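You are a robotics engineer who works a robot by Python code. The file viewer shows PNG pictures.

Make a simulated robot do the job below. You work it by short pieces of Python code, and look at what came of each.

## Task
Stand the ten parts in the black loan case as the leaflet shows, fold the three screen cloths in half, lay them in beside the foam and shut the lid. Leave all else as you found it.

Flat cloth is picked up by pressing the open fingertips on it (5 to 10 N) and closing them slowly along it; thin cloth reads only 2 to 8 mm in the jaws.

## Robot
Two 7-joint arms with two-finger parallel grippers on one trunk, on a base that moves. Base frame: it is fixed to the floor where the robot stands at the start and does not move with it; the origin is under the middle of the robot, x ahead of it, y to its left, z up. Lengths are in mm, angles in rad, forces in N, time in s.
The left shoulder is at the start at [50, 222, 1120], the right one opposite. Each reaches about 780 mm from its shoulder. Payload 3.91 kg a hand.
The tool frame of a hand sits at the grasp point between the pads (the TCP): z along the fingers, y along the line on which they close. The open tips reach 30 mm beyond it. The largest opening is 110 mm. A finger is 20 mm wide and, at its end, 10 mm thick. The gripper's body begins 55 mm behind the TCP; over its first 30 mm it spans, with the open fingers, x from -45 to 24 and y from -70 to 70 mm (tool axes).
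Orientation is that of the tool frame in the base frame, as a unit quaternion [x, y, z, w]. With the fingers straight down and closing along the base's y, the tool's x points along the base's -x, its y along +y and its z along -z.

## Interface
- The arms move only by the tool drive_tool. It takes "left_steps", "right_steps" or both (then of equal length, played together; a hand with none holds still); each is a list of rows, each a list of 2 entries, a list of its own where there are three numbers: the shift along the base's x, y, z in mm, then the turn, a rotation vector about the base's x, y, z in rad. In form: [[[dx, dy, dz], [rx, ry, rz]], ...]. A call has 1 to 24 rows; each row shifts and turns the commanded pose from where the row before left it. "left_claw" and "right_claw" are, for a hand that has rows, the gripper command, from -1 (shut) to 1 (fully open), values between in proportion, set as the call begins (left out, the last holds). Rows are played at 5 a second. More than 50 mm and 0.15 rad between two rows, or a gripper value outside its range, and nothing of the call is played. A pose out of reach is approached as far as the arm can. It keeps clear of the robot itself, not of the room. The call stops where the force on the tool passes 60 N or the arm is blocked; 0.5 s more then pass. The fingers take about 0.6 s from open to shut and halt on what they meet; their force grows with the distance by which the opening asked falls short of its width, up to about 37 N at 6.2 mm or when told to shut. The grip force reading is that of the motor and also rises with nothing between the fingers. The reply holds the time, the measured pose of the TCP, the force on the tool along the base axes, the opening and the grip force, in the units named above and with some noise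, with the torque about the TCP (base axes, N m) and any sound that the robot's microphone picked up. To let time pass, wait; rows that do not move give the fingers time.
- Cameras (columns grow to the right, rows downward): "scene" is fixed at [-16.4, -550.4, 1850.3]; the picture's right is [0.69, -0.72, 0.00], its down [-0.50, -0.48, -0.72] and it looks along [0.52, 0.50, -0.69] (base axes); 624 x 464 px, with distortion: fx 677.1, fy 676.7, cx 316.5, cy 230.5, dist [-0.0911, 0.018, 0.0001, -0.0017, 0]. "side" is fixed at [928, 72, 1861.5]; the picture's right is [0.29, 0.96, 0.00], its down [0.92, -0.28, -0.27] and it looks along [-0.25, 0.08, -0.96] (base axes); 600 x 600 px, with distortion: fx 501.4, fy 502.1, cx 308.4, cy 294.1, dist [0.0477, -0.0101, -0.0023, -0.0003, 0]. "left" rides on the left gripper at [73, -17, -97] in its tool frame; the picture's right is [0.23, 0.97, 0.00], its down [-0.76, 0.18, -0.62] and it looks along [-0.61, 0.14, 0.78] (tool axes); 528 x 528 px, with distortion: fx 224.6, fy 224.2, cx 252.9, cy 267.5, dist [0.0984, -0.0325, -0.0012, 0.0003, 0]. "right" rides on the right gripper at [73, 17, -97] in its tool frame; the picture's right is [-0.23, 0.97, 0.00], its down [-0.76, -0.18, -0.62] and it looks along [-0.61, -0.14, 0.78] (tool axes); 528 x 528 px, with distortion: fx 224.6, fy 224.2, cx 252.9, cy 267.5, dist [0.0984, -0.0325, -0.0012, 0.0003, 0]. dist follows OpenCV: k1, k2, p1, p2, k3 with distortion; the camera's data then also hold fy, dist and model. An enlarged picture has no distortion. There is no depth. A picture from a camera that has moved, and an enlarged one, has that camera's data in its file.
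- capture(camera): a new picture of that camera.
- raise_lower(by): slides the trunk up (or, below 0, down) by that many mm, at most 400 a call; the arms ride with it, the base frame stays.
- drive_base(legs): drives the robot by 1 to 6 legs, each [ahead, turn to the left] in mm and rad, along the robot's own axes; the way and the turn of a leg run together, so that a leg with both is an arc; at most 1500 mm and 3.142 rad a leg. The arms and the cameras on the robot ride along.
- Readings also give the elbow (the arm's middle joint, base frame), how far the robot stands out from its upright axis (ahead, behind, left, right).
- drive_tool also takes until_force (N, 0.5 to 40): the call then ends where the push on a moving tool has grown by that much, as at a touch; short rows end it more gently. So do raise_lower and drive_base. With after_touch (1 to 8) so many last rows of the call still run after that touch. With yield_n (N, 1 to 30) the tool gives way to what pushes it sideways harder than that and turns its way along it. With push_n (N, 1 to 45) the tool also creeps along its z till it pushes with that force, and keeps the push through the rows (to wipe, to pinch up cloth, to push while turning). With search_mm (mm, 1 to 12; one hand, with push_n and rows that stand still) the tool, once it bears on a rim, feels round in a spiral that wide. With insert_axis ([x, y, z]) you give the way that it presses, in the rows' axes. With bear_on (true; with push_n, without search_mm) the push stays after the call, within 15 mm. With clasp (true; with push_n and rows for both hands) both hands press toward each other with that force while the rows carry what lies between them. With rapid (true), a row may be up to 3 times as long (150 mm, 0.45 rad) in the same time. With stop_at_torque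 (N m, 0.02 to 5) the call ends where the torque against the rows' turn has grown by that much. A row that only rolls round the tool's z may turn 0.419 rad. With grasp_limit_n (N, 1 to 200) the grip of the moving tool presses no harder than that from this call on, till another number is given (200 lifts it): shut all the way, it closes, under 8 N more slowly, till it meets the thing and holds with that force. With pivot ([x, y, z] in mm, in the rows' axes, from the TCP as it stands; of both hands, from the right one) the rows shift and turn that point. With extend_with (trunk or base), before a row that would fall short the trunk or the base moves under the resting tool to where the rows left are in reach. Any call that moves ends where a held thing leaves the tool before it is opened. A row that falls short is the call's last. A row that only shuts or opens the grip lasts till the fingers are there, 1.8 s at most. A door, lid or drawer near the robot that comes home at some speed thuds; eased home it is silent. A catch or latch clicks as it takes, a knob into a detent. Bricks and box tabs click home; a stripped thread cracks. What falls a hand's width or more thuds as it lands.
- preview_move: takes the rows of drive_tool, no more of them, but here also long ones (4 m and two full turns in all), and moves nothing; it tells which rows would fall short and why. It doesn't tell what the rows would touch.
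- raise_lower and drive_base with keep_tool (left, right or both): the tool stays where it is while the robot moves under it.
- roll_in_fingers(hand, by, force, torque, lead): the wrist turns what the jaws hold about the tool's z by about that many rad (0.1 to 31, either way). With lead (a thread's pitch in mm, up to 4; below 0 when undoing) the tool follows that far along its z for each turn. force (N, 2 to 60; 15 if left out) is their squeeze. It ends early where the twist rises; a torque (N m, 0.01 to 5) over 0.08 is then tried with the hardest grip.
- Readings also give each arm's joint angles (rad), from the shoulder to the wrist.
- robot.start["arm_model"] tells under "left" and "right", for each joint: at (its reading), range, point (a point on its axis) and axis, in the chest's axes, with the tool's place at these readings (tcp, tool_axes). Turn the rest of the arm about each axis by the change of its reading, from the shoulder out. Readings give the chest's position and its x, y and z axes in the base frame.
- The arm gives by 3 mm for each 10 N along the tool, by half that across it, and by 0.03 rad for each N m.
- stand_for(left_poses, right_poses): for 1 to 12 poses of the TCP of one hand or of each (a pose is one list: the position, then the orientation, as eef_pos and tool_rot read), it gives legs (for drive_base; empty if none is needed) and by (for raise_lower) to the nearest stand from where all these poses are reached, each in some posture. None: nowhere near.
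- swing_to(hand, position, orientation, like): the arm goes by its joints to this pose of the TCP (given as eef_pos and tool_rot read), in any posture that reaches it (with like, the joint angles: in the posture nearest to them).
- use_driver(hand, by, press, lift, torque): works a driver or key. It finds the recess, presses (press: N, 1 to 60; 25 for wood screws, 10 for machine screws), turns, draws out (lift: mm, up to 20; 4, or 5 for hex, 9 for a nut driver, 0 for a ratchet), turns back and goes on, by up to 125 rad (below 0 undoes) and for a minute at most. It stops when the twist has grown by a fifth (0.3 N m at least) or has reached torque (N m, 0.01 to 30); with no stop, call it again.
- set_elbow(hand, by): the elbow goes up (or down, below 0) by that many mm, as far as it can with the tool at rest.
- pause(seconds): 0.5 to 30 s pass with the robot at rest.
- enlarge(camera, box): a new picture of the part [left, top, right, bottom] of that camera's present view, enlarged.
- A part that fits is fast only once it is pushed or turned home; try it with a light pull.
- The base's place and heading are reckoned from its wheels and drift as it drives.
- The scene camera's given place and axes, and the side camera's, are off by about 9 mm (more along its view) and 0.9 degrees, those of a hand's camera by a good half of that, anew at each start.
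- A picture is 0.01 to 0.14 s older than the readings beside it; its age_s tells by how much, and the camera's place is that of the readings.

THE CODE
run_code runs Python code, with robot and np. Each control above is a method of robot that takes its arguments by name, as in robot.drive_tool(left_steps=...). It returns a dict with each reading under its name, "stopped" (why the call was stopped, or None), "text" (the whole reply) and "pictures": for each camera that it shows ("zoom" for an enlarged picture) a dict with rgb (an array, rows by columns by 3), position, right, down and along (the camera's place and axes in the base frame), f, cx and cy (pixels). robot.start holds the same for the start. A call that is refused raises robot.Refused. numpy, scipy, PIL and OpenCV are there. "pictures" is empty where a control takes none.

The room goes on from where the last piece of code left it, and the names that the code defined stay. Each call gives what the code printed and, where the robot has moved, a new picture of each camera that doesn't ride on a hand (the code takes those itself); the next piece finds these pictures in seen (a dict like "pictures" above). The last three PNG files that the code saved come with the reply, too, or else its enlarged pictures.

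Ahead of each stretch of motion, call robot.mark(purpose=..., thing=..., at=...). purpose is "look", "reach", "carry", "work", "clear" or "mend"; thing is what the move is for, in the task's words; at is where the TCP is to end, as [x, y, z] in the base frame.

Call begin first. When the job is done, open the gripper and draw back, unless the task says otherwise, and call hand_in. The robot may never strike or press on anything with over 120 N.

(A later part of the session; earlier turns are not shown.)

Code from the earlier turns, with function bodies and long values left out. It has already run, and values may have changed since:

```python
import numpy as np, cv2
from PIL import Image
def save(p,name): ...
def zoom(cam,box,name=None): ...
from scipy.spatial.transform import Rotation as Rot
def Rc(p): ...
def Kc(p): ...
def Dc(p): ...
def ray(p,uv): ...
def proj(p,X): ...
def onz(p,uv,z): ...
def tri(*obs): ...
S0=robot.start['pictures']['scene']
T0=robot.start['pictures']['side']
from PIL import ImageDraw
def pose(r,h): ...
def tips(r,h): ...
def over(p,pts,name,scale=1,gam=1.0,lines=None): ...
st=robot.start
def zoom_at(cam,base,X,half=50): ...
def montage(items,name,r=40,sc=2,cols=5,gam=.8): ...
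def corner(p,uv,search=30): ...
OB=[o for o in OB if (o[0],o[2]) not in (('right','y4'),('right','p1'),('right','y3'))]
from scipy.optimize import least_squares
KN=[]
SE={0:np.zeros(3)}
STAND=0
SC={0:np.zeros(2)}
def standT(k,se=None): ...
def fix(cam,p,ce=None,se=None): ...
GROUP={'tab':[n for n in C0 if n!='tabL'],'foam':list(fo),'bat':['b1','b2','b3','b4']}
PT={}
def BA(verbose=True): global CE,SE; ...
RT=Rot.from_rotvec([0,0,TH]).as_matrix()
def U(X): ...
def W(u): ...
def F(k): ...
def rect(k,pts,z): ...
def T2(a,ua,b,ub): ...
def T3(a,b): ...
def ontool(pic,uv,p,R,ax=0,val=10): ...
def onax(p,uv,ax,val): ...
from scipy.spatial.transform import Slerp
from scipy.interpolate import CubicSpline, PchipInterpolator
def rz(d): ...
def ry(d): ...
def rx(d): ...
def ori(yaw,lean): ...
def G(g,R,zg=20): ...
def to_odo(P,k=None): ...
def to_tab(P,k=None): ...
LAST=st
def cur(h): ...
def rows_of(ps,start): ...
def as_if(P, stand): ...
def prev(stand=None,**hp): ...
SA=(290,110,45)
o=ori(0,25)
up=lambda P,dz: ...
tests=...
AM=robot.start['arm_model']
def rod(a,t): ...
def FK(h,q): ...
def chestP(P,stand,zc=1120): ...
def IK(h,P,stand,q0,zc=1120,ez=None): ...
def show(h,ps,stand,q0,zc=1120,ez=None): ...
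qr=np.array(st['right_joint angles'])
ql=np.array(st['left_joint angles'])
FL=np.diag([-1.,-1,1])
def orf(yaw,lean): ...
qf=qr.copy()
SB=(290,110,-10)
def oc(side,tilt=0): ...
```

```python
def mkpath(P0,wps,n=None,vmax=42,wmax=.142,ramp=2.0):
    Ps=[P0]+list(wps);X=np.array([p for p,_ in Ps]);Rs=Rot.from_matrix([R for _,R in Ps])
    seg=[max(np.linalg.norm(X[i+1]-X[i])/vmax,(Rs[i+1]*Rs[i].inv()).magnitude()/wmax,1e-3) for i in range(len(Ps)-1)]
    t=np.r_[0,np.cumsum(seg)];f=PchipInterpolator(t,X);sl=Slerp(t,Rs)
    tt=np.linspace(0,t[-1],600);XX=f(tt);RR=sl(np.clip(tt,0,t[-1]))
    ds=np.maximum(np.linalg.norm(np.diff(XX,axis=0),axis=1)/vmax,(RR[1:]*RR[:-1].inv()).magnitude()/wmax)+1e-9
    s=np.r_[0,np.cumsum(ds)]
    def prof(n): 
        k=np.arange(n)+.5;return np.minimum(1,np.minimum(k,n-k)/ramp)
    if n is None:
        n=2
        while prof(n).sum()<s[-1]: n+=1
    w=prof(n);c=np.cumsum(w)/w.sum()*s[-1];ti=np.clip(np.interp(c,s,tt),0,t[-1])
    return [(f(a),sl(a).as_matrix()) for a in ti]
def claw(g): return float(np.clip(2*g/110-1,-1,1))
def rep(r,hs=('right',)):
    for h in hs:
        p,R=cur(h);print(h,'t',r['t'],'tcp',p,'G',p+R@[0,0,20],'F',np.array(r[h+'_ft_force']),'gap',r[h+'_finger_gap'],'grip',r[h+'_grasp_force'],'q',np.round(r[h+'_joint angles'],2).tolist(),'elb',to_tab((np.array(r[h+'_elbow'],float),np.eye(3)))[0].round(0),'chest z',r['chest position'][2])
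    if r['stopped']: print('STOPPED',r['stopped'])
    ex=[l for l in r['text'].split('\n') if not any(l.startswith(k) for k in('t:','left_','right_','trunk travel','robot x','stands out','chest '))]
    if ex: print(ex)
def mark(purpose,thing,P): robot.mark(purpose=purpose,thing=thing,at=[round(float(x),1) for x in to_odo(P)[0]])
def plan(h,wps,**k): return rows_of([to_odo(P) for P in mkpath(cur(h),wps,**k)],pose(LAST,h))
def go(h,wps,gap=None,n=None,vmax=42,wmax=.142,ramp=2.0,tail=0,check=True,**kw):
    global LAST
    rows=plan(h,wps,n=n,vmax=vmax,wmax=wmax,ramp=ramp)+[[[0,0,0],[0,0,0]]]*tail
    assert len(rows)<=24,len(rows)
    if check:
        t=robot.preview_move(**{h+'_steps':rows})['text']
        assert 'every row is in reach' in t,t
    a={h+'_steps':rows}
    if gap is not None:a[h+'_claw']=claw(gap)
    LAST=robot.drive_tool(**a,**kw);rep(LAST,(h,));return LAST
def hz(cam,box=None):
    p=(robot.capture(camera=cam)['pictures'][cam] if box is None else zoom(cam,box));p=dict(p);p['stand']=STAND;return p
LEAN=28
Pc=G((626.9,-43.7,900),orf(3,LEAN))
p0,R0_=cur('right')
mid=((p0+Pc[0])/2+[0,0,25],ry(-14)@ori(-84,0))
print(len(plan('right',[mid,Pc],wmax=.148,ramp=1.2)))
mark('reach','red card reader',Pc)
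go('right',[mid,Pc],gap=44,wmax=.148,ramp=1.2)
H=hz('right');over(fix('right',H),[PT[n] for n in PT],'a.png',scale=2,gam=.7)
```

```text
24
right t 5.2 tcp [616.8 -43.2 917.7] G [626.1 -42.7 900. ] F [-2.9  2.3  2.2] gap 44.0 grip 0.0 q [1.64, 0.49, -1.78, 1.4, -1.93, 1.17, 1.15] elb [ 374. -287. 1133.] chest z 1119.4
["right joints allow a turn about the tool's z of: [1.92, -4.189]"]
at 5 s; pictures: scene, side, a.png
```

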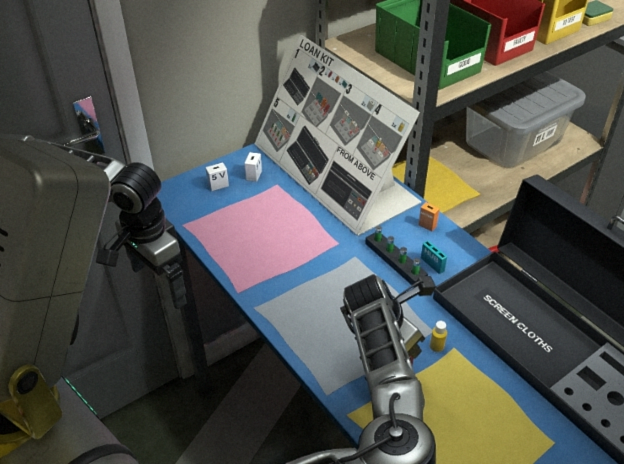

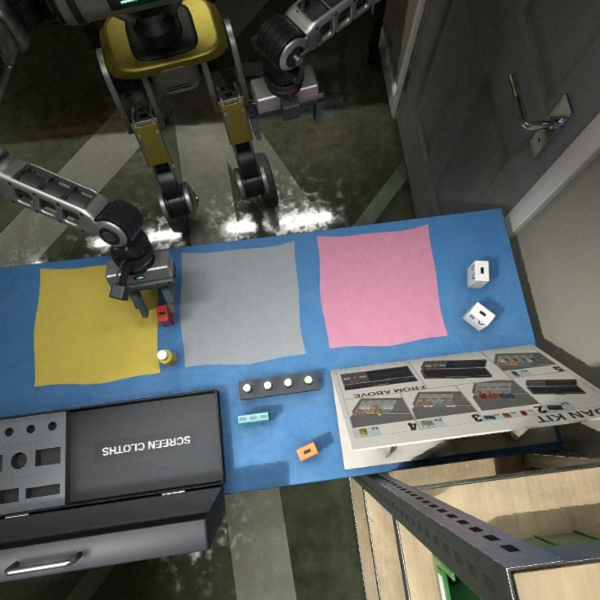

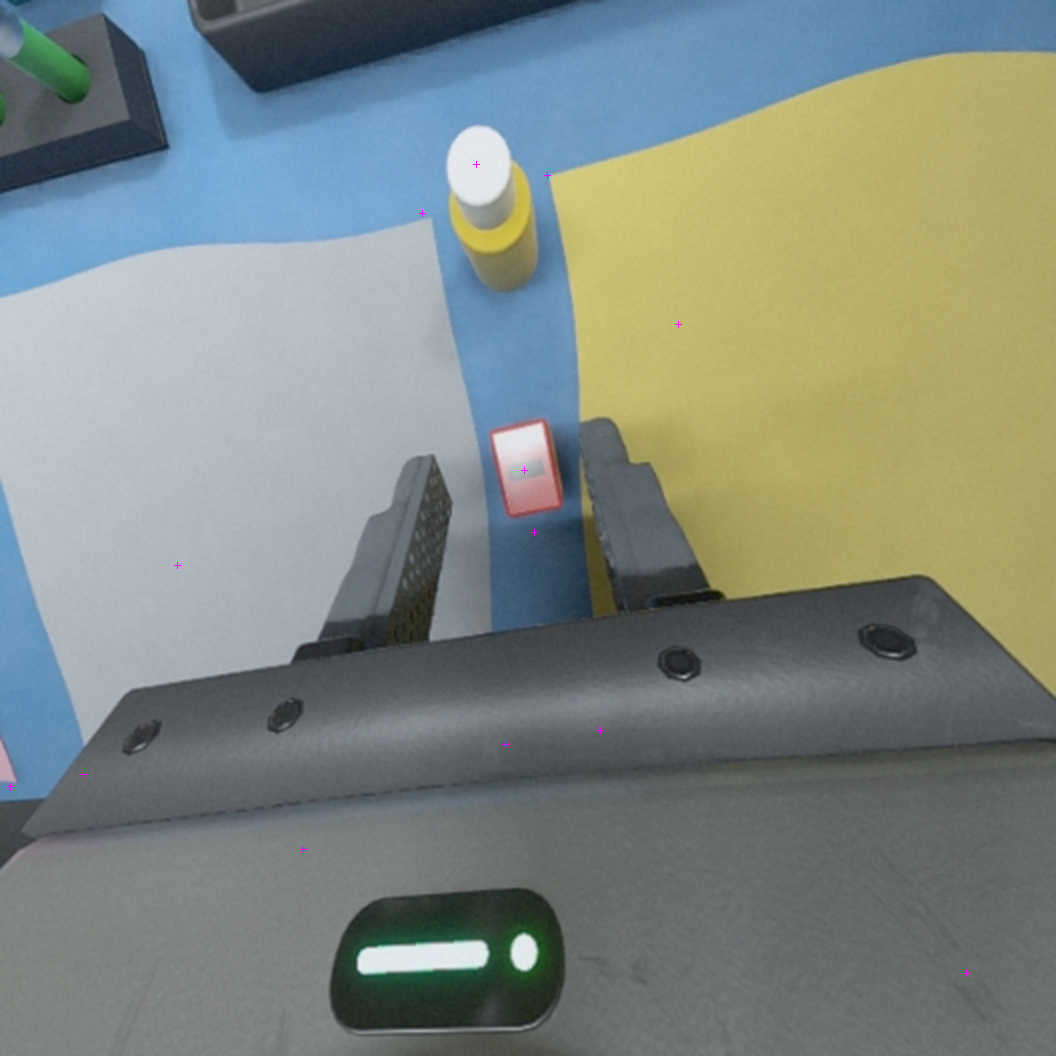

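```python
def hz_at(cam,H,X,half=44):
    p=dict(zoom_at(cam,fix(cam,H),X,half));p['stand']=STAND;return p
OB=[o for o in OB if (o[0],o[2])!=('scene','g4')]
za=hz_at('right',H,PT['card']);zb=hz_at('right',H,(PT['bottle']+PT['g4']+PT['y3'])/3)
Rs,ts=standT(STAND)
def tipsW(r,h): 
    Rs,ts=standT(STAND);return tips(r,h)@Rs.T+ts
over(fix('right',za),list(tipsW(LAST,'right'))+[PT['card']],'a.png',gam=.8);over(fix('right',zb),[PT[n] for n in('bottle','g4','y3')],'b.png')
print(proj(fix('right',za),tipsW(LAST,'right')).round(1).tolist(),proj(fix('right',za),PT['card']))
print([corner(zb,proj(fix('right',zb),PT[n]),30) for n in('g4','y3')],proj(fix('right',zb),PT['bottle']))
```

```text
[[55.1, 353.8], [-2.9, 197.3], [-94.3, 216.7], [-29.6, 370.2], [448.0, 277.6], [423.4, 106.4], [526.1, 84.5], [542.3, 259.3]] [265.4 262.3]
[array([119.8, 347.5], dtype=float32), array([468.5, 231.3], dtype=float32)] [253.7 197.7]
at 5 s; pictures: a.png, b.png
```

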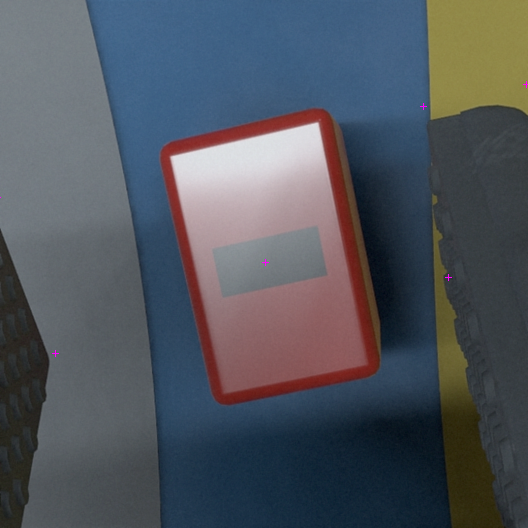

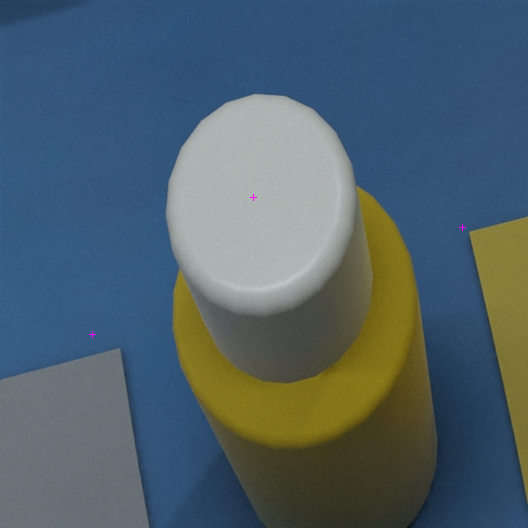

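```python
OB+= [['right',za,'card',np.array([270.5,261.5])],['right',zb,'bottle',np.array([259.5,194.])],['right',zb,'g4',np.array([119.8,347.5])],['right',zb,'y3',np.array([468.5,231.3])]]
zc_=hz_at('right',H,PT['p1']);c=corner(zc_,proj(fix('right',zc_),PT['p1']),40);montage([('p1',zc_,c)],'a.png',cols=1)
KN+=[['right',za,tips(LAST,'right')[0],np.array([49,360.]),5],['right',za,tips(LAST,'right')[5],np.array([428,119.]),6]]
for k in KN[:]:
    if k[0] in('right','left'): k[4]=6
BA()
def rectp(q,pts,z):
    P=np.array([U(onz(q,uv,z)) for uv in pts]);c=P.mean(0)
    a=(P[1]-P[0]+P[2]-P[3])/2;b=(P[3]-P[0]+P[2]-P[1])/2
    print('c',c,'a',round(np.linalg.norm(a),1),round(np.degrees(np.arctan2(a[1],a[0])),1),'b',round(np.linalg.norm(b),1),round(np.degrees(np.arctan2(b[1],b[0])),1));return c
print(U(PT['card']),U(PT['bottle']))
rectp(fix('right',za),[(170,156),(319,122),(366,365),(223,392)],PT['card'][2])
rectp(fix('right',za),[(158,146),(328,106),(382,375),(215,407)],PT['card'][2]-1.5)
```

```text
cost 35.2 279 {'tab': np.float64(819.8), 'foam': np.float64(844.1), 'bat': np.float64(871.7)}
scene [ 0.5 -2.4  7.7] [0.39, -0.55, -0.11]
side [-7.9  2.1  6.1] [0.46, 0.14, 0.14]
left [-4.6 -1.7 -5.2] [-0.01, 0.36, 0.24]
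right [-1.   0.9  3.4] [-0.29, -0.39, -0.04]
worst mm [(np.float64(2.3), 'scene', 'fFL', 0), (np.float64(0.9), 'scene', 'c1BR', 0), (np.float64(0.9), 'side', 'fFL', 0), (np.float64(0.7), 'scene', 'huFR', 0), (np.float64(0.6), 'scene', 'c1FR', 0), (np.float64(0.6), 'scene', 'c2BL', 0)]
[626.6 -44.7 866.6] [714.3 -44.7 883.5]
c [626.8 -44.6 866.6] a 18.4 -86.8 b 29.9 -176.4
c [626.7 -44.6 865.1] a 21.4 -86.5 b 33.4 -176.4
at 5 s; pictures: a.png
```

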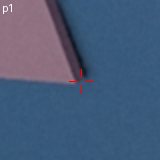

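```python
OB=[o for o in OB if (o[0],o[2])!=('scene','fFL')]
Z0=[[0,0,0],[0,0,0]]
def grip(h,gap,limit=None,n=1):
    global LAST
    a={h+'_steps':[Z0]*n,h+'_claw':claw(gap)}
    if limit:a['grasp_limit_n']=limit
    LAST=robot.drive_tool(**a);rep(LAST,(h,));return LAST
Pg=G((626.8,-44.6,860.5),orf(3.5,LEAN))
mark('reach','red card reader',Pg)
go('right',[Pg],vmax=16)
grip('right',0,limit=16)
H=hz('right');za=hz_at('right',H,PT['card']);over(fix('right',za),[PT['card']],'a.png',gam=.8)
```

```text
right t 6.5 tcp [617.7 -45.7 877.9] G [627.1 -45.2 860.3] F [-2.4  2.   2.7] gap 44.0 grip 0.1 q [1.6, 0.48, -1.85, 1.39, -1.96, 1.08, 1.17] elb [ 375. -285. 1117.] chest z 1114.9
["right joints allow a turn about the tool's z of: [1.92, -4.189]"]
right t 8.1 tcp [617.7 -45.6 877.9] G [627.1 -45.1 860.3] F [-2.2  2.   2.4] gap 21.2 grip 14.3 q [1.6, 0.48, -1.85, 1.39, -1.96, 1.08, 1.17] elb [ 375. -284. 1117.] chest z 1114.9
["right joints allow a turn about the tool's z of: [1.92, -4.189]"]
at 8 s; pictures: scene, side, a.png
```

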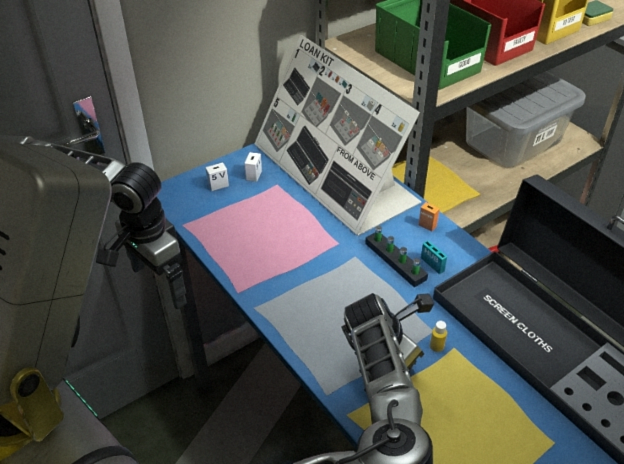

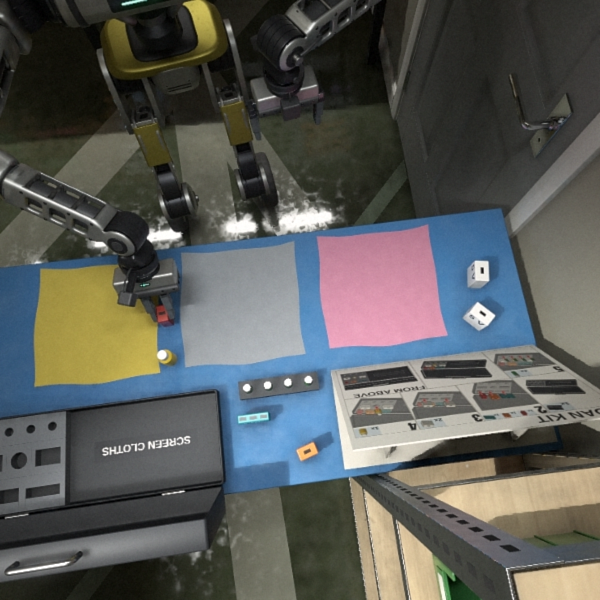

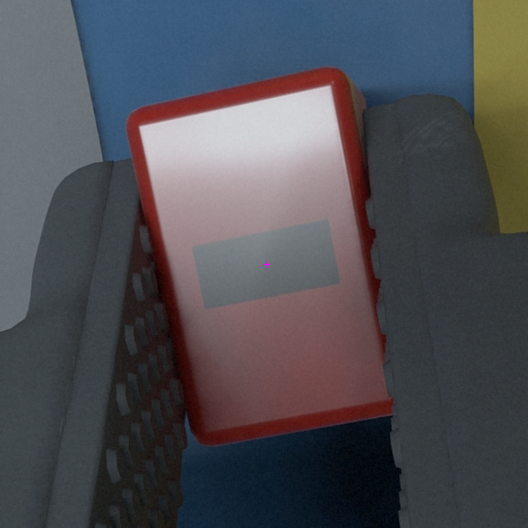

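```python
def hold(h,topc,yaw):
    global HELD
    p,R=cur(h);HELD=(R.T@(np.array(topc,float)-p),R.T@rz(yaw));print('in hand',HELD[0])
hold('right',U(onz(fix('right',za),(266,264),866.6)),3.5)
def sym(pic,uvL,uvR):
    o,d=ray(pic,uvL);o2,d2=ray(pic,uvR);M=np.diag([1,-1,1.]);o2=M@o2;d2=M@d2
    A=np.zeros((3,3));b=np.zeros(3)
    for oo,dd in((o,d),(o2,d2)):
        N=np.eye(3)-np.outer(dd,dd);A+=N;b+=N@oo
    X=np.linalg.solve(A,b);return X,round(float(np.linalg.norm(np.cross(X-o,d))),1)
print('plate front corners',sym(F('t_hip'),(440,243),(110,312)))
print('hip drum inner/low',sym(F('t_hip'),(418,288),(190,345)))
print('thigh inner plate end',sym(F('t_hip'),(437,418),(255,463)))
print('yellow top inner',sym(F('t_hip'),(450,397),(238,453)))
print('yellow bottom inner',sym(F('t_leg'),(338,236),(123,297)))
print('pelvis',sym(F('t_hip'),(378,330),(258,355)))
print('outer plate top',sym(F('t_hip'),(470,112),(50,213)))
```

```text
in hand [ 2.7 -0.4 14.2]
plate front corners (array([129.9, 104.8, 958.2]), 3.5)
hip drum inner/low (array([ 12.4,  87.2, 780.7]), 0.0)
thigh inner plate end (array([ 52.1,  74.2, 681.8]), 0.6)
yellow top inner (array([ 11.6,  89.7, 647.4]), 0.6)
yellow bottom inner (array([101.6,  85.7, 590.5]), 1.6)
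pelvis (array([-29.3,  48.5, 699.6]), 1.9)
outer plate top (array([-132.7,  164.8,  782.3]), 0.3)
at 8 s; pictures: none, as the robot has not moved
```

```python
Pk=G((690,-310,955),orf(0,LEAN))
mark('carry','red card reader',Pk)
go('right',[G((627,-50,905),orf(3.5,LEAN)),G((645,-130,945),orf(2,LEAN)),Pk])
def base_tab():
    x,y,a=LAST['robot x, y, heading'];p,R=to_tab((np.array([x,y,0.]),rz(np.degrees(a))));return p[0],p[1],np.degrees(np.arctan2(R[1,0],R[0,0]))
b=base_tab();print(b)
SA=(285,125,45);dth=np.radians(SA[2]-b[2]);h0=np.radians(b[2]);hc=h0+dth/2
L1,Cc=np.linalg.solve([[np.cos(h0),np.cos(hc)],[np.sin(h0),np.sin(hc)]],[SA[0]-b[0],SA[1]-b[1]]);arc=Cc*(dth/2)/np.sin(dth/2);print(L1,arc,dth)
```

```text
right t 10.6 tcp [ 680.5 -310.9  972.9] G [ 690.  -310.8  955.3] F [-1.2  2.8  0.2] gap 21.2 grip 14.0 q [1.71, 0.92, -1.73, 1.14, -1.67, 1.11, 0.42] elb [ 315. -400. 1140.] chest z 1114.9
["right joints allow a turn about the tool's z of: [2.443, -3.316]"]
(np.float64(1.134328236864804), np.float64(-0.11532324592719942), np.float64(9.335408440973834))
59.75941665855638 256.9143533881803 0.6224645490839842
at 11 s; pictures: scene, side
```

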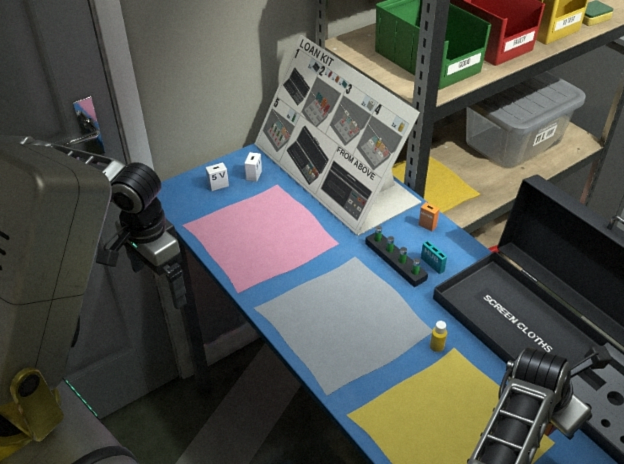

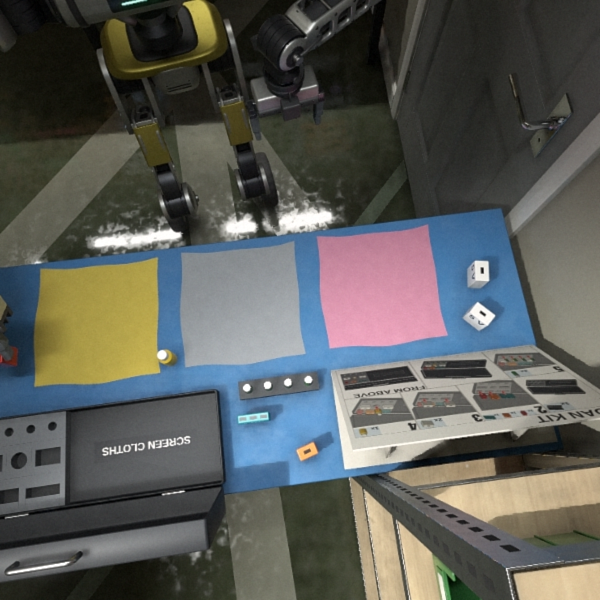

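```python
q=np.array(LAST['right_joint angles'])
def arcpose(f):
    p=np.array(b[:2])+L1*np.array([np.cos(h0),np.sin(h0)]);a=dth*f
    if f>0:p=p+2*(arc/dth)*np.sin(a/2)*np.array([np.cos(h0+a/2),np.sin(h0+a/2)])
    return p[0],p[1],np.degrees(h0+a)
pc,Rc_=chestP(cur('right'),b,1115)
for f0 in (0,.15,.25):
    s=arcpose(f0);P=(rz(s[2])@pc+[s[0],s[1],1115],rz(s[2])@Rc_);print('f0',f0);qq=q
    for f in (.5,.75,1): qq=show('right',[P],arcpose(f),qq,1115,1160)
H=hz('right');over(fix('right',H),[PT[n] for n in GROUP['foam'] if n in PT]+[PT['y4']],'a.png',scale=2,gam=.7)
```

```text
f0 0
   [ 739. -301.  973.] [1.32, 1.93, -1.31, 1.93, -1.72, 1.12, 0.53] err 0.0 elbow [ 384. -417. 1142.]
   [ 739. -301.  973.] [1.37, 2.42, -1.45, 2.05, -1.59, 1.02, 0.31] err 0.0 elbow [ 367. -359. 1159.]
   [ 739. -301.  973.] [2.45, 2.57, -1.27, 1.93, -2.09, 2.01, -0.22] err 20.0 elbow [ 493. -234.  934.]
f0 0.15
   [ 803. -228.  973.] [1.63, 1.62, -1.55, 1.77, -1.81, 1.23, 0.56] err 0.0 elbow [ 468. -388. 1116.]
   [ 803. -228.  973.] [1.34, 2.13, -1.37, 2.0, -1.67, 1.07, 0.47] err 0.0 elbow [ 452. -360. 1151.]
   [ 803. -228.  973.] [1.76, 2.57, -1.48, 2.05, -1.7, 1.32, 0.16] err 0.5 elbow [ 438. -289. 1073.]
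f0 0.25
   [ 842. -177.  973.] [1.98, 1.42, -1.96, 1.63, -1.77, 1.16, 0.57] err 0.0 elbow [ 515. -356. 1134.]
   [ 842. -177.  973.] [1.39, 1.92, -1.36, 1.93, -1.74, 1.15, 0.53] err 0.0 elbow [ 509. -347. 1134.]
   [ 842. -177.  973.] [1.38, 2.42, -1.45, 2.05, -1.59, 1.02, 0.31] err 0.0 elbow [ 482. -292. 1158.]
at 11 s; pictures: a.png
```

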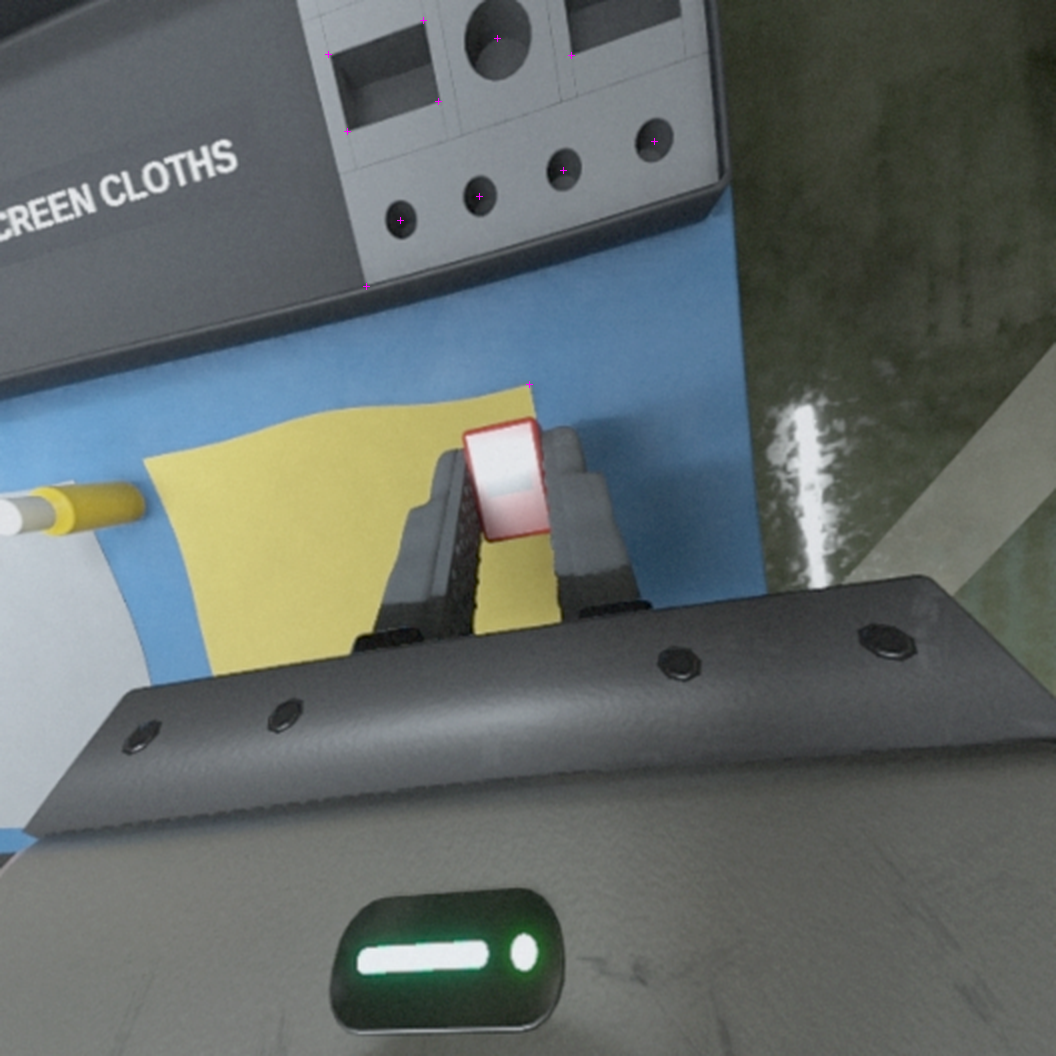

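```python
from scipy.ndimage import map_coordinates
def outline(c,shape,n=48):
    if len(shape)==1:
        a=np.linspace(0,2*np.pi,n,endpoint=False);N=np.c_[np.cos(a),np.sin(a),0*a];return c+N*shape[0]/2,N
    du,dv=shape[:2];P=[];N=[]
    for s in(-1,1):
        for t in np.linspace(-.8,.8,n//4):
            P+= [[s*du/2,t*dv/2,0],[t*du/2,s*dv/2,0]];N+=[[s,0,0],[0,s,0]]
    Rr=rz(shape[2] if len(shape)>2 else 0);return c+np.array(P)@Rr.T,np.array(N,float)@Rr.T
def fitout(q,c,shape,search=3.0,pol=1):
    g=cv2.GaussianBlur(q['rgb'].astype(np.float32).mean(2),(0,0),1.0);c=np.array(c,float);H_,W_=g.shape
    for it,sr in enumerate((search,1.0)):
        P,N=outline(c,shape);ts=np.linspace(-sr,sr,61);D=[];ok=[]
        for p_,n_ in zip(P,N):
            uv=proj(q,W(p_+ts[:,None]*n_))
            if uv.min()<2 or uv[:,0].max()>W_-3 or uv[:,1].max()>H_-3: D.append(0);ok.append(False);continue
            v=map_coordinates(g,[uv[:,1],uv[:,0]],order=1);d=np.gradient(v);d=np.abs(d) if pol==0 else pol*d;i=np.argmax(d);D.append(ts[i]);ok.append(0<i<60)
        D=np.array(D);ok=np.array(ok)
        if ok.sum()<20: return None
        s=least_squares(lambda x:np.r_[(N[ok,:2]@x[:2]+x[2]-D[ok]),x[2]*.7],np.zeros(3),loss='cauchy',f_scale=.15);c=c+[s.x[0],s.x[1],0]
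    return c,s.x[2],int((np.abs(s.fun[:-1])<.3).sum())
POCK={'h1':(16.5,),'h2':(16.5,),'h3':(16.5,),'h4':(16.5,),'hb':(30.3,),'kc1':(30,45.4),'kc2':(30,45.4),'khub':(18,61.8),'kmeter':(23.5,37.5),'kcard':(35.4,23.4)}
fz=PT['h1'][2]
for n,c in dict(kc1=(872,-274.3),kc2=(872,-380.3),khub=(931.6,-282.6),kmeter=(931.8,-344.4),kcard=(931.8,-387)).items(): PT[n]=W([*c,fz]);GROUP['foam'].append(n)
def seepock(cam,H,names,search=3.0,add=True,half=44,name='a.png'):
    it=[]
    for n in names:
        z=hz_at(cam,H,PT[n],half);q=fix(cam,z);r=fitout(q,U(PT[n]),POCK[n],search)
        if r is None: print(n,'none');continue
        c,ds,k=r;print(n,'d',(c-U(PT[n]))[:2].round(2).tolist(),'size',round(ds,2),'inl',k)
        if k>=26 and add: OB.append([cam,z,n,proj(q,W(c))])
        im=Image.fromarray((255*(z['rgb']/255.)**.6).astype(np.uint8));d=ImageDraw.Draw(im)
        for u,v in proj(q,W(outline(c,POCK[n])[0])): d.ellipse([u-2,v-2,u+2,v+2],fill=(255,0,255))
        d.text((4,4),n);it.append(im.resize((300,300)))
    if it:
        M=Image.new('RGB',(300*min(4,len(it)),300*((len(it)+3)//4)))
        for i,t in enumerate(it):M.paste(t,(i%4*300,i//4*300))
        M.save(name)
seepock('right',H,['h1','h2','h3','h4','hb','kc1'])
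seepock('side',T0,['h1','h2','h3','hb','kc1','khub'],half=50,name='b.png')
seepock('scene',S0,['h1','h2','h3','h4','hb','kc1','khub'],half=52,name='c.png')
for n in('y3','y4'):
    z=hz_at('right',H,PT[n]);c=corner(z,proj(fix('right',z),PT[n]),20);print(n,c-proj(fix('right',z),PT[n]));OB.append(['right',z,n,c])
BA()
```

```text
h1 d [0.0, -0.37] size -0.09 inl 48
h2 d [-0.09, -0.39] size -0.08 inl 48
h3 d [-0.09, -0.31] size -0.08 inl 48
h4 d [0.11, -0.05] size -0.07 inl 48
hb d [-0.34, -0.13] size -0.25 inl 43
kc1 d [-0.18, -1.58] size 0.05 inl 36
h1 d [0.13, -0.03] size -0.06 inl 48
h2 d [-0.08, -0.17] size -0.05 inl 48
h3 d [-0.17, -0.16] size -0.07 inl 47
hb d [-0.16, 0.04] size -0.22 inl 48
kc1 d [0.09, -1.56] size 0.17 inl 39
khub d [0.37, -1.32] size -0.1 inl 44
h1 d [0.0, 0.13] size -0.13 inl 17
h2 d [-0.47, -0.09] size 0.05 inl 28
h3 d [-0.32, -0.08] size -0.07 inl 47
h4 d [-0.15, 0.19] size -0.1 inl 25
hb d [-0.47, 0.25] size -0.23 inl 43
kc1 d [-0.08, -1.57] size -0.04 inl 37
khub d [0.18, 0.57] size 0.0 inl 21
y3 [ 8.7 -2.2]
y4 [ 2.1 -1.5]
cost 29.7 315 {'tab': np.float64(819.4), 'foam': np.float64(843.5), 'bat': np.float64(871.1)}
scene [ 1.3 -3.4  6.9] [0.34, -0.58, -0.1]
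side [-7.3  3.2  5.7] [0.51, 0.12, 0.14]
left [-4.6 -1.6 -5.2] [0.03, 0.37, 0.24]
right [-0.6  1.   3.1] [-0.28, -0.47, -0.02]
worst mm [(np.float64(0.9), 'scene', 'c1BR', 0), (np.float64(0.8), 'scene', 'huFR', 0), (np.float64(0.6), 'scene', 'c1FR', 0), (np.float64(0.6), 'scene', 'fBL', 0), (np.float64(0.5), 'scene', 'c2BL', 0), (np.float64(0.5), 'right', 'y3', 0)]
at 11 s; pictures: a.png, b.png, c.png
```

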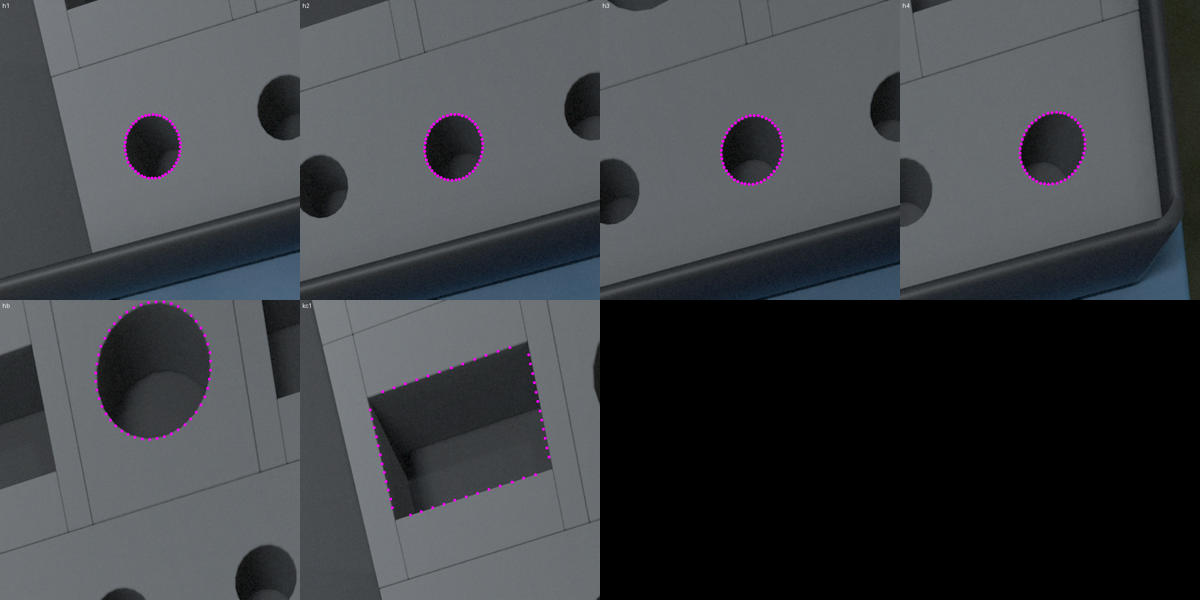

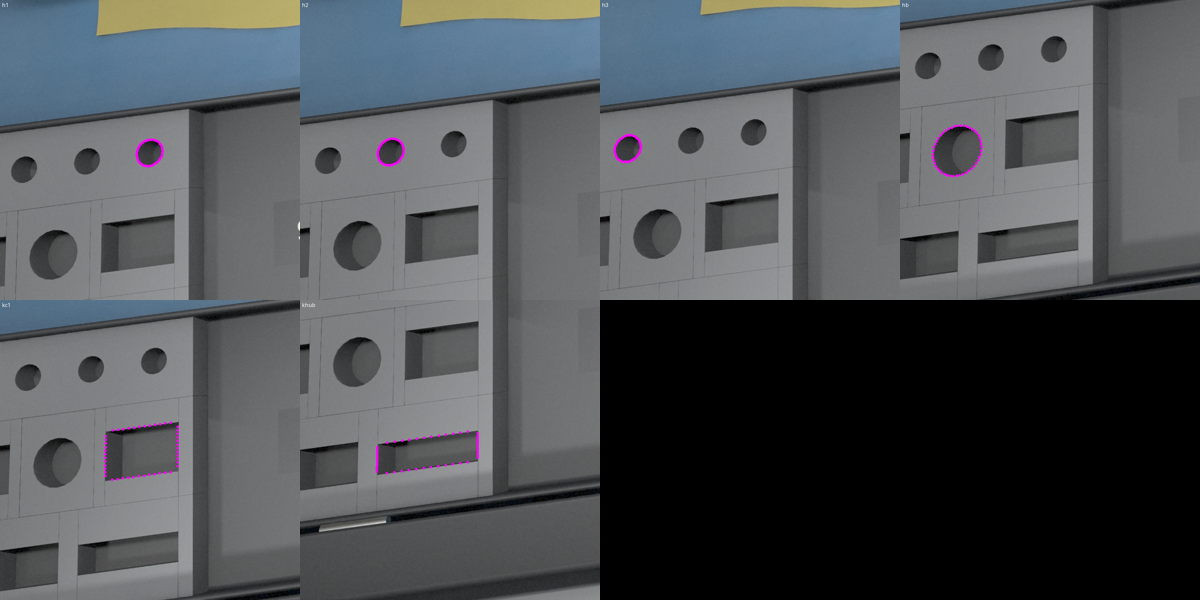

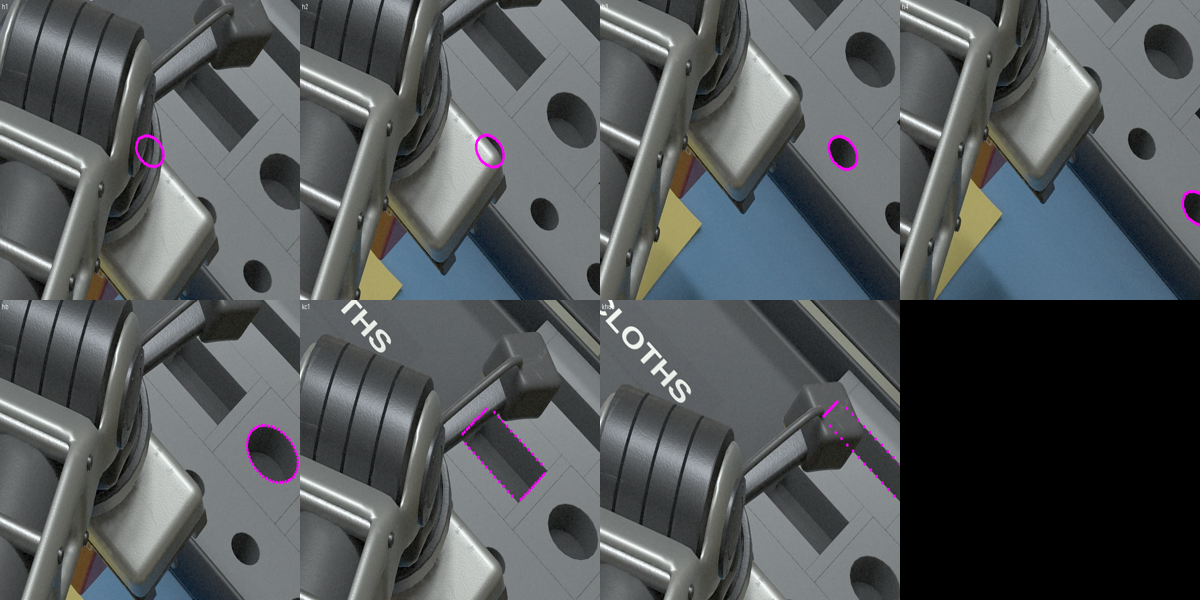

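```python
f0=.27
s=arcpose(f0);Pe=(rz(s[2])@pc+[s[0],s[1],1115],rz(s[2])@Rc_)
mark('carry','red card reader',Pe)
LAST=robot.drive_base(legs=[[float(L1),0],[float(arc*f0),float(dth*f0)]]);rep(LAST);print(base_tab(),LAST['stands out'])
if not LAST['stopped']:
    LAST=robot.drive_base(legs=[[float(arc*(1-f0)),float(dth*(1-f0))]],keep_tool='right');rep(LAST,('right','left'));print(base_tab())
STAND=1;SE[1]=np.zeros(3);SC[1]=np.array(LAST['robot x, y, heading'][:2])
H=hz('right');over(fix('right',H),[PT[n] for n in GROUP['foam'] if n in PT]+[PT['y3'],PT['b4'],PT['hub']],'a.png',scale=2,gam=.7)
```

```text
right t 12.5 tcp [ 845.6 -166.   972.8] G [ 855.  -164.3  955.2] F [-2.6  2.5  1. ] gap 21.2 grip 13.9 q [1.71, 0.92, -1.73, 1.14, -1.67, 1.11, 0.43] elb [ 501. -316. 1140.] chest z 1114.9
(np.float64(123.73237439700964), np.float64(26.474507097927948), np.float64(18.903803619658586)) [650.0, 290.0, 520.0, 510.0]
right t 17.3 tcp [ 840.5 -168.4  972.9] G [ 849.8 -166.7  955.3] F [-2.   0.2  0.3] gap 21.2 grip 13.6 q [1.85, 2.35, -1.55, 2.05, -1.79, 1.38, 0.29] elb [ 496. -293. 1062.] chest z 1114.8
left t 17.3 tcp [ 381.1  509.3 1014.8] G [381.1 509.2 994.8] F [-0.2  0.6  0. ] gap 110.0 grip 0.0 q [2.06, 0.95, -1.8, 2.14, 1.9, -1.57, 1.16] elb [ 105.  594. 1199.] chest z 1114.8
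(np.float64(272.5173691081602), np.float64(121.08700811551495), np.float64(45.37445375470262))
at 17 s; pictures: scene, side, a.png
```

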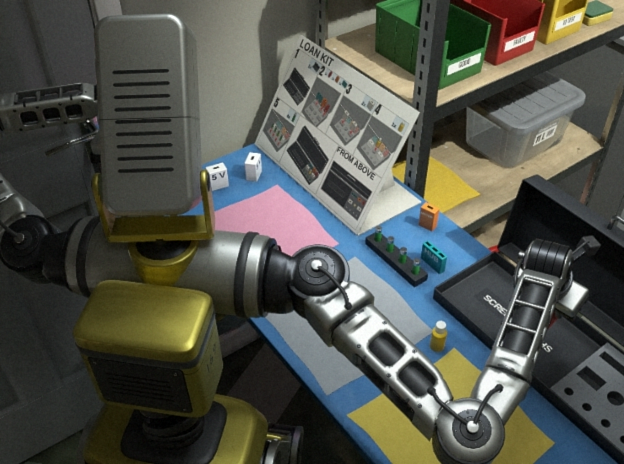

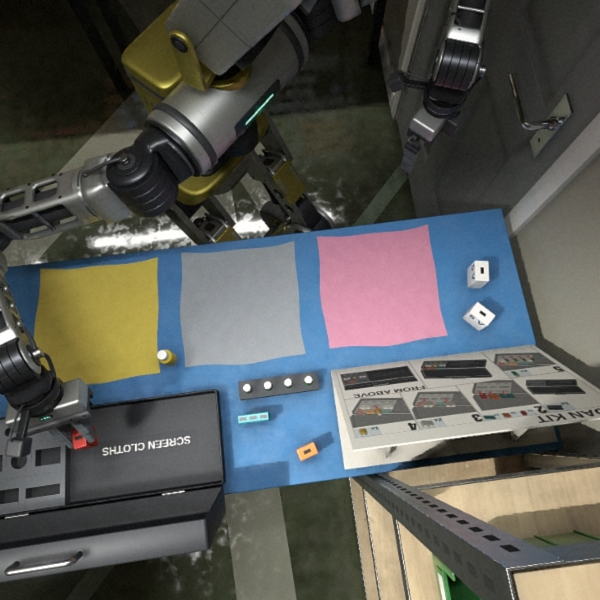

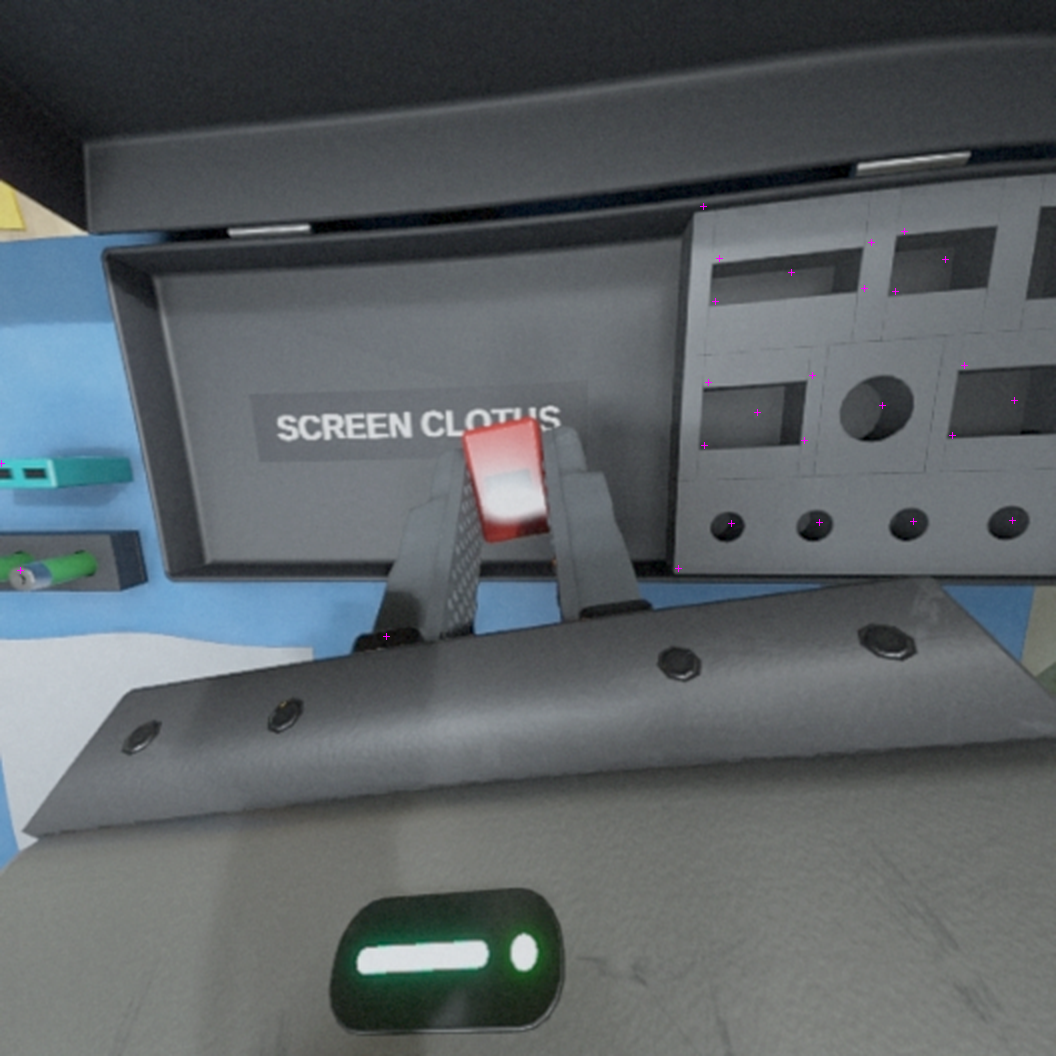

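```python
def fitout(q,c,shape,search=3.0,pol=1):
    g=cv2.GaussianBlur(q['rgb'].astype(np.float32).mean(2),(0,0),1.0);c=np.array(c,float);H_,W_=g.shape;shape=list(shape);rectl=len(shape)>1
    for it,sr in enumerate((search,1.2,.7)):
        P,N=outline(c,shape);ts=np.linspace(-sr,sr,81);D=[];ok=[]
        for p_,n_ in zip(P,N):
            uv=proj(q,W(p_+ts[:,None]*n_))
            if uv.min()<2 or uv[:,0].max()>W_-3 or uv[:,1].max()>H_-3: D.append(0);ok.append(False);continue
            v=map_coordinates(g,[uv[:,1],uv[:,0]],order=1);d=np.gradient(v);d=np.abs(d) if pol==0 else pol*d;i=np.argmax(d);D.append(ts[i]);ok.append(0<i<80)
        D=np.array(D);ok=np.array(ok)
        if ok.sum()<20: return None
        ax=(np.arange(len(P))%2 if rectl else np.zeros(len(P),int))[ok]
        rot=((P-c)[:,0]*N[:,1]-(P-c)[:,1]*N[:,0])[ok]
        s=least_squares(lambda x:np.r_[(N[ok,:2]@x[:2]+x[2:4][ax]+rot*x[4]-D[ok]),x[2:4]*.5,x[4]*2],np.zeros(5),loss='cauchy',f_scale=.15 if it else .5);c=c+[s.x[0],s.x[1],0]
        if rectl: shape=[shape[0]+2*s.x[2],shape[1]+2*s.x[3],(shape[2] if len(shape)>2 else 0)+np.degrees(s.x[4])]
        else: shape=[shape[0]+2*s.x[2]]
    return c,shape,int((np.abs(s.fun[:-3])<.3).sum())
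def seepock(cam,H,names,search=3.0,add=True,half=44,name='a.png',need=36):
    it=[];out={}
    for n in names:
        z=hz_at(cam,H,PT[n],half);q=fix(cam,z);r=fitout(q,U(PT[n]),POCK[n],search)
        if r is None: print(n,'none');continue
        c,sh,k=r;print(n,'d',(c-U(PT[n]))[:2].round(2).tolist(),'size',np.round(sh,2).tolist(),'inl',k);out[n]=c
        if k>=need and add: OB.append([cam,z,n,proj(q,W(c))])
        im=Image.fromarray((255*(z['rgb']/255.)**.6).astype(np.uint8));d=ImageDraw.Draw(im)
        for u,v in proj(q,W(outline(c,sh)[0])): d.ellipse([u-2,v-2,u+2,v+2],fill=(255,0,255))
        d.text((4,4),n);it.append(im.resize((300,300)))
    if it:
        M=Image.new('RGB',(300*min(4,len(it)),300*((len(it)+3)//4)))
        for i,t in enumerate(it):M.paste(t,(i%4*300,i//4*300))
        M.save(name)
    return out
POCK.update(h1=(16.3,),h2=(16.3,),h3=(16.3,),h4=(16.3,),hb=(29.9,),kc1=(30,46),kc2=(30,46))
H=hz('right')
seepock('right',H,['h1','h2','h3','h4','hb','kc1','khub','kmeter'],search=5)
z=hz_at('right',H,PT['g4']);c=corner(z,proj(fix('right',z),PT['g4']),35);print(c-proj(fix('right',z),PT['g4']));OB.append(['right',z,'g4',c]);montage([('g4',z,c)],'b.png',cols=1)
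BA()
```

```text
h1 d [-2.19, 1.85] size [16.44] inl 48
h2 d [-1.8, 1.76] size [16.42] inl 48
h3 d [-1.59, 1.54] size [16.46] inl 48
h4 d [-1.33, 1.44] size [16.42] inl 48
hb d [-1.63, 2.17] size [29.97] inl 48
kc1 d [-2.07, 2.38] size [30.11, 46.24, 0.38] inl 48
khub d [-1.82, 2.93] size [18.18, 62.24, 0.61] inl 48
kmeter d [-0.75, 1.35] size [24.08, 38.16, 0.51] inl 48
[-1.8 16.6]
cost 30.2 337 {'tab': np.float64(819.4), 'foam': np.float64(843.7), 'bat': np.float64(871.2)}
scene [ 1.  -3.4  7. ] [0.34, -0.56, -0.11]
side [-7.1  3.3  5.8] [0.51, 0.1, 0.14]
left [-4.6 -1.6 -5.1] [0.04, 0.36, 0.24]
right [-0.5  1.   3.1] [-0.28, -0.5, -0.03]
stand 1 [5.7 1.8] -0.48
worst mm [(np.float64(0.9), 'scene', 'c1BR', 0), (np.float64(0.8), 'scene', 'huFR', 0), (np.float64(0.6), 'scene', 'c1FR', 0), (np.float64(0.6), 'scene', 'fBL', 0), (np.float64(0.5), 'scene', 'c2BL', 0), (np.float64(0.5), 'side', 'c1BR', 0)]
at 17 s; pictures: a.png, b.png
```

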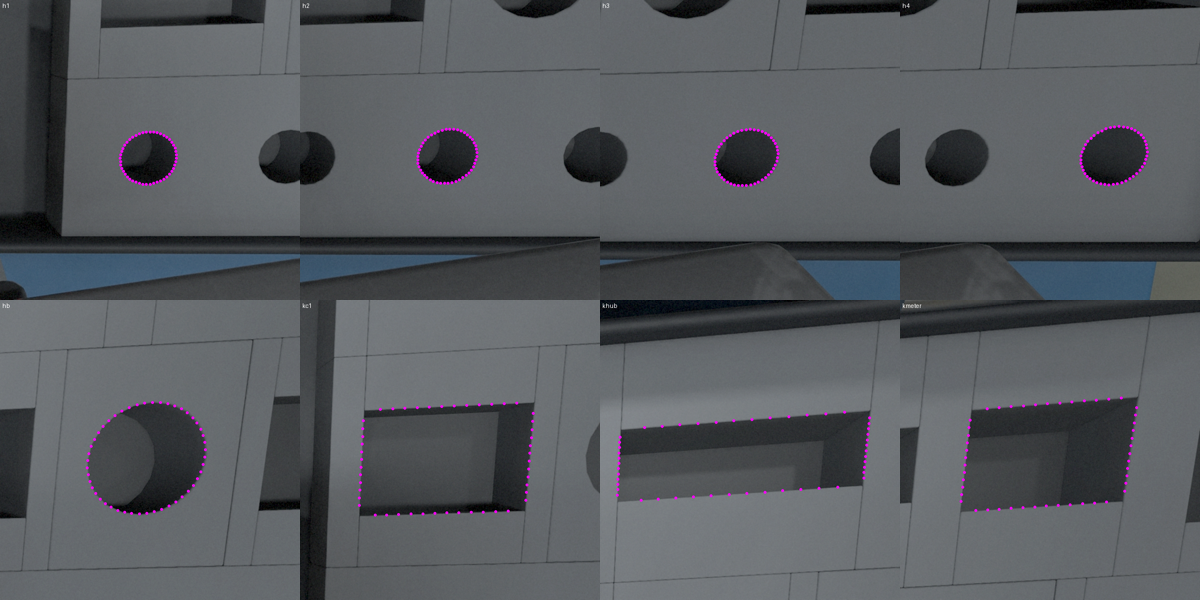

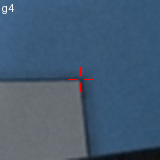

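```python
POCK.update(khub=(18,62),kmeter=(24,38),kcard=(36,24),h1=(16.4,),h2=(16.4,),h3=(16.4,),h4=(16.4,),hb=(30,))
o_=seepock('right',H,['kmeter'],add=False);PT['kmeter']=W(o_['kmeter'])
fz=PT['h1'][2]
z=hz('right',[440,80,528,168]);over(fix('right',z),None,'a.png',gam=.6,lines=[W([[913.8,-377,fz],[949.8,-377,fz]])])
for n in POCK: print(n,U(PT[n]))
print(U(onz(fix('right',H),(520.3,103.7),fz)),U(onz(fix('right',H),(513.3,149.5),fz)))
```

```text
kmeter d [0.02, 0.03] size [24.12, 38.18, 0.14] inl 48
h1 [ 817.5 -269.   843.7]
h2 [ 817.4 -308.9  843.7]
h3 [ 817.5 -348.9  843.7]
h4 [ 817.5 -389.   843.7]
hb [ 872.5 -328.9  843.7]
kc1 [ 872.5 -276.1  843.7]
kc2 [ 872.  -380.3  844.1]
khub [ 932.5 -284.1  843.7]
kmeter [ 932.6 -346.1  843.7]
kcard [ 931.8 -387.   844.1]
[ 950.3 -380.5  843.7] [ 914.9 -380.7  843.7]
at 17 s; pictures: a.png
```

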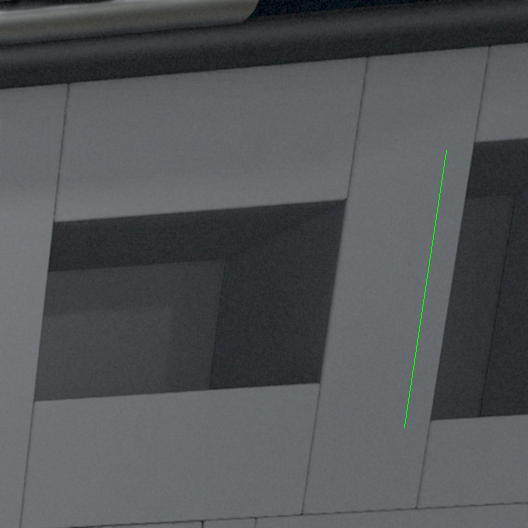

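```python
PT['kcard']=W([932.6,-393,fz]);PT['kc2']=W([872.5,-382,fz])
def PH(c,ztop,yaw=0):   # hand pose that holds the part's top centre at (c, ztop), upright, at that yaw
    R=rz(yaw)@HELD[1].T;return np.array([c[0],c[1],ztop])-R@HELD[0],R
def part(h='right'):
    p,R=cur(h);M=R@HELD[1];return p+R@HELD[0],np.degrees(Rot.from_matrix(M).as_rotvec()).round(2).tolist()
k=U(PT['kcard']);Ph=PH(k,900)
mark('carry','red card reader',Ph)
go('right',[PH(k+[-22,50,0],930),Ph],vmax=36);print(part())
H=hz('right');over(fix('right',H),None,'b.png',scale=2,gam=.7)
seepock('right',H,['kmeter','khub','hb','kc1','kc2','h2'],add=False)
za=hz_at('right',H,W(part()[0]));over(fix('right',za),[W(part()[0])],'c.png',gam=.7)
```

```text
right t 19.4 tcp [ 923.4 -393.6  911.2] G [ 932.8 -393.5  893.6] F [-1.9  1.4  3.3] gap 21.2 grip 13.9 q [1.94, 2.11, -1.68, 0.97, -1.66, 1.18, -0.39] elb [ 571. -276. 1065.] chest z 1115.0
["right joints allow a turn about the tool's z of: [3.316, -2.618]"]
(array([ 932.5, -393.1,  899.9]), [0.25, -0.04, 0.12])
kmeter d [0.14, 0.24] size [24.0, 38.1, 0.21] inl 38
khub d [0.25, 0.15] size [18.04, 61.88, 0.09] inl 48
hb d [1.24, -0.51] size [31.47] inl 27
kc1 d [-0.43, 0.08] size [31.54, 45.87, -0.04] inl 40
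kc2 d [0.23, -1.08] size [29.49, 46.73, -0.96] inl 20
h2 d [-1.45, 1.6] size [16.09] inl 29
at 19 s; pictures: scene, side, b.png, a.png, c.png
```

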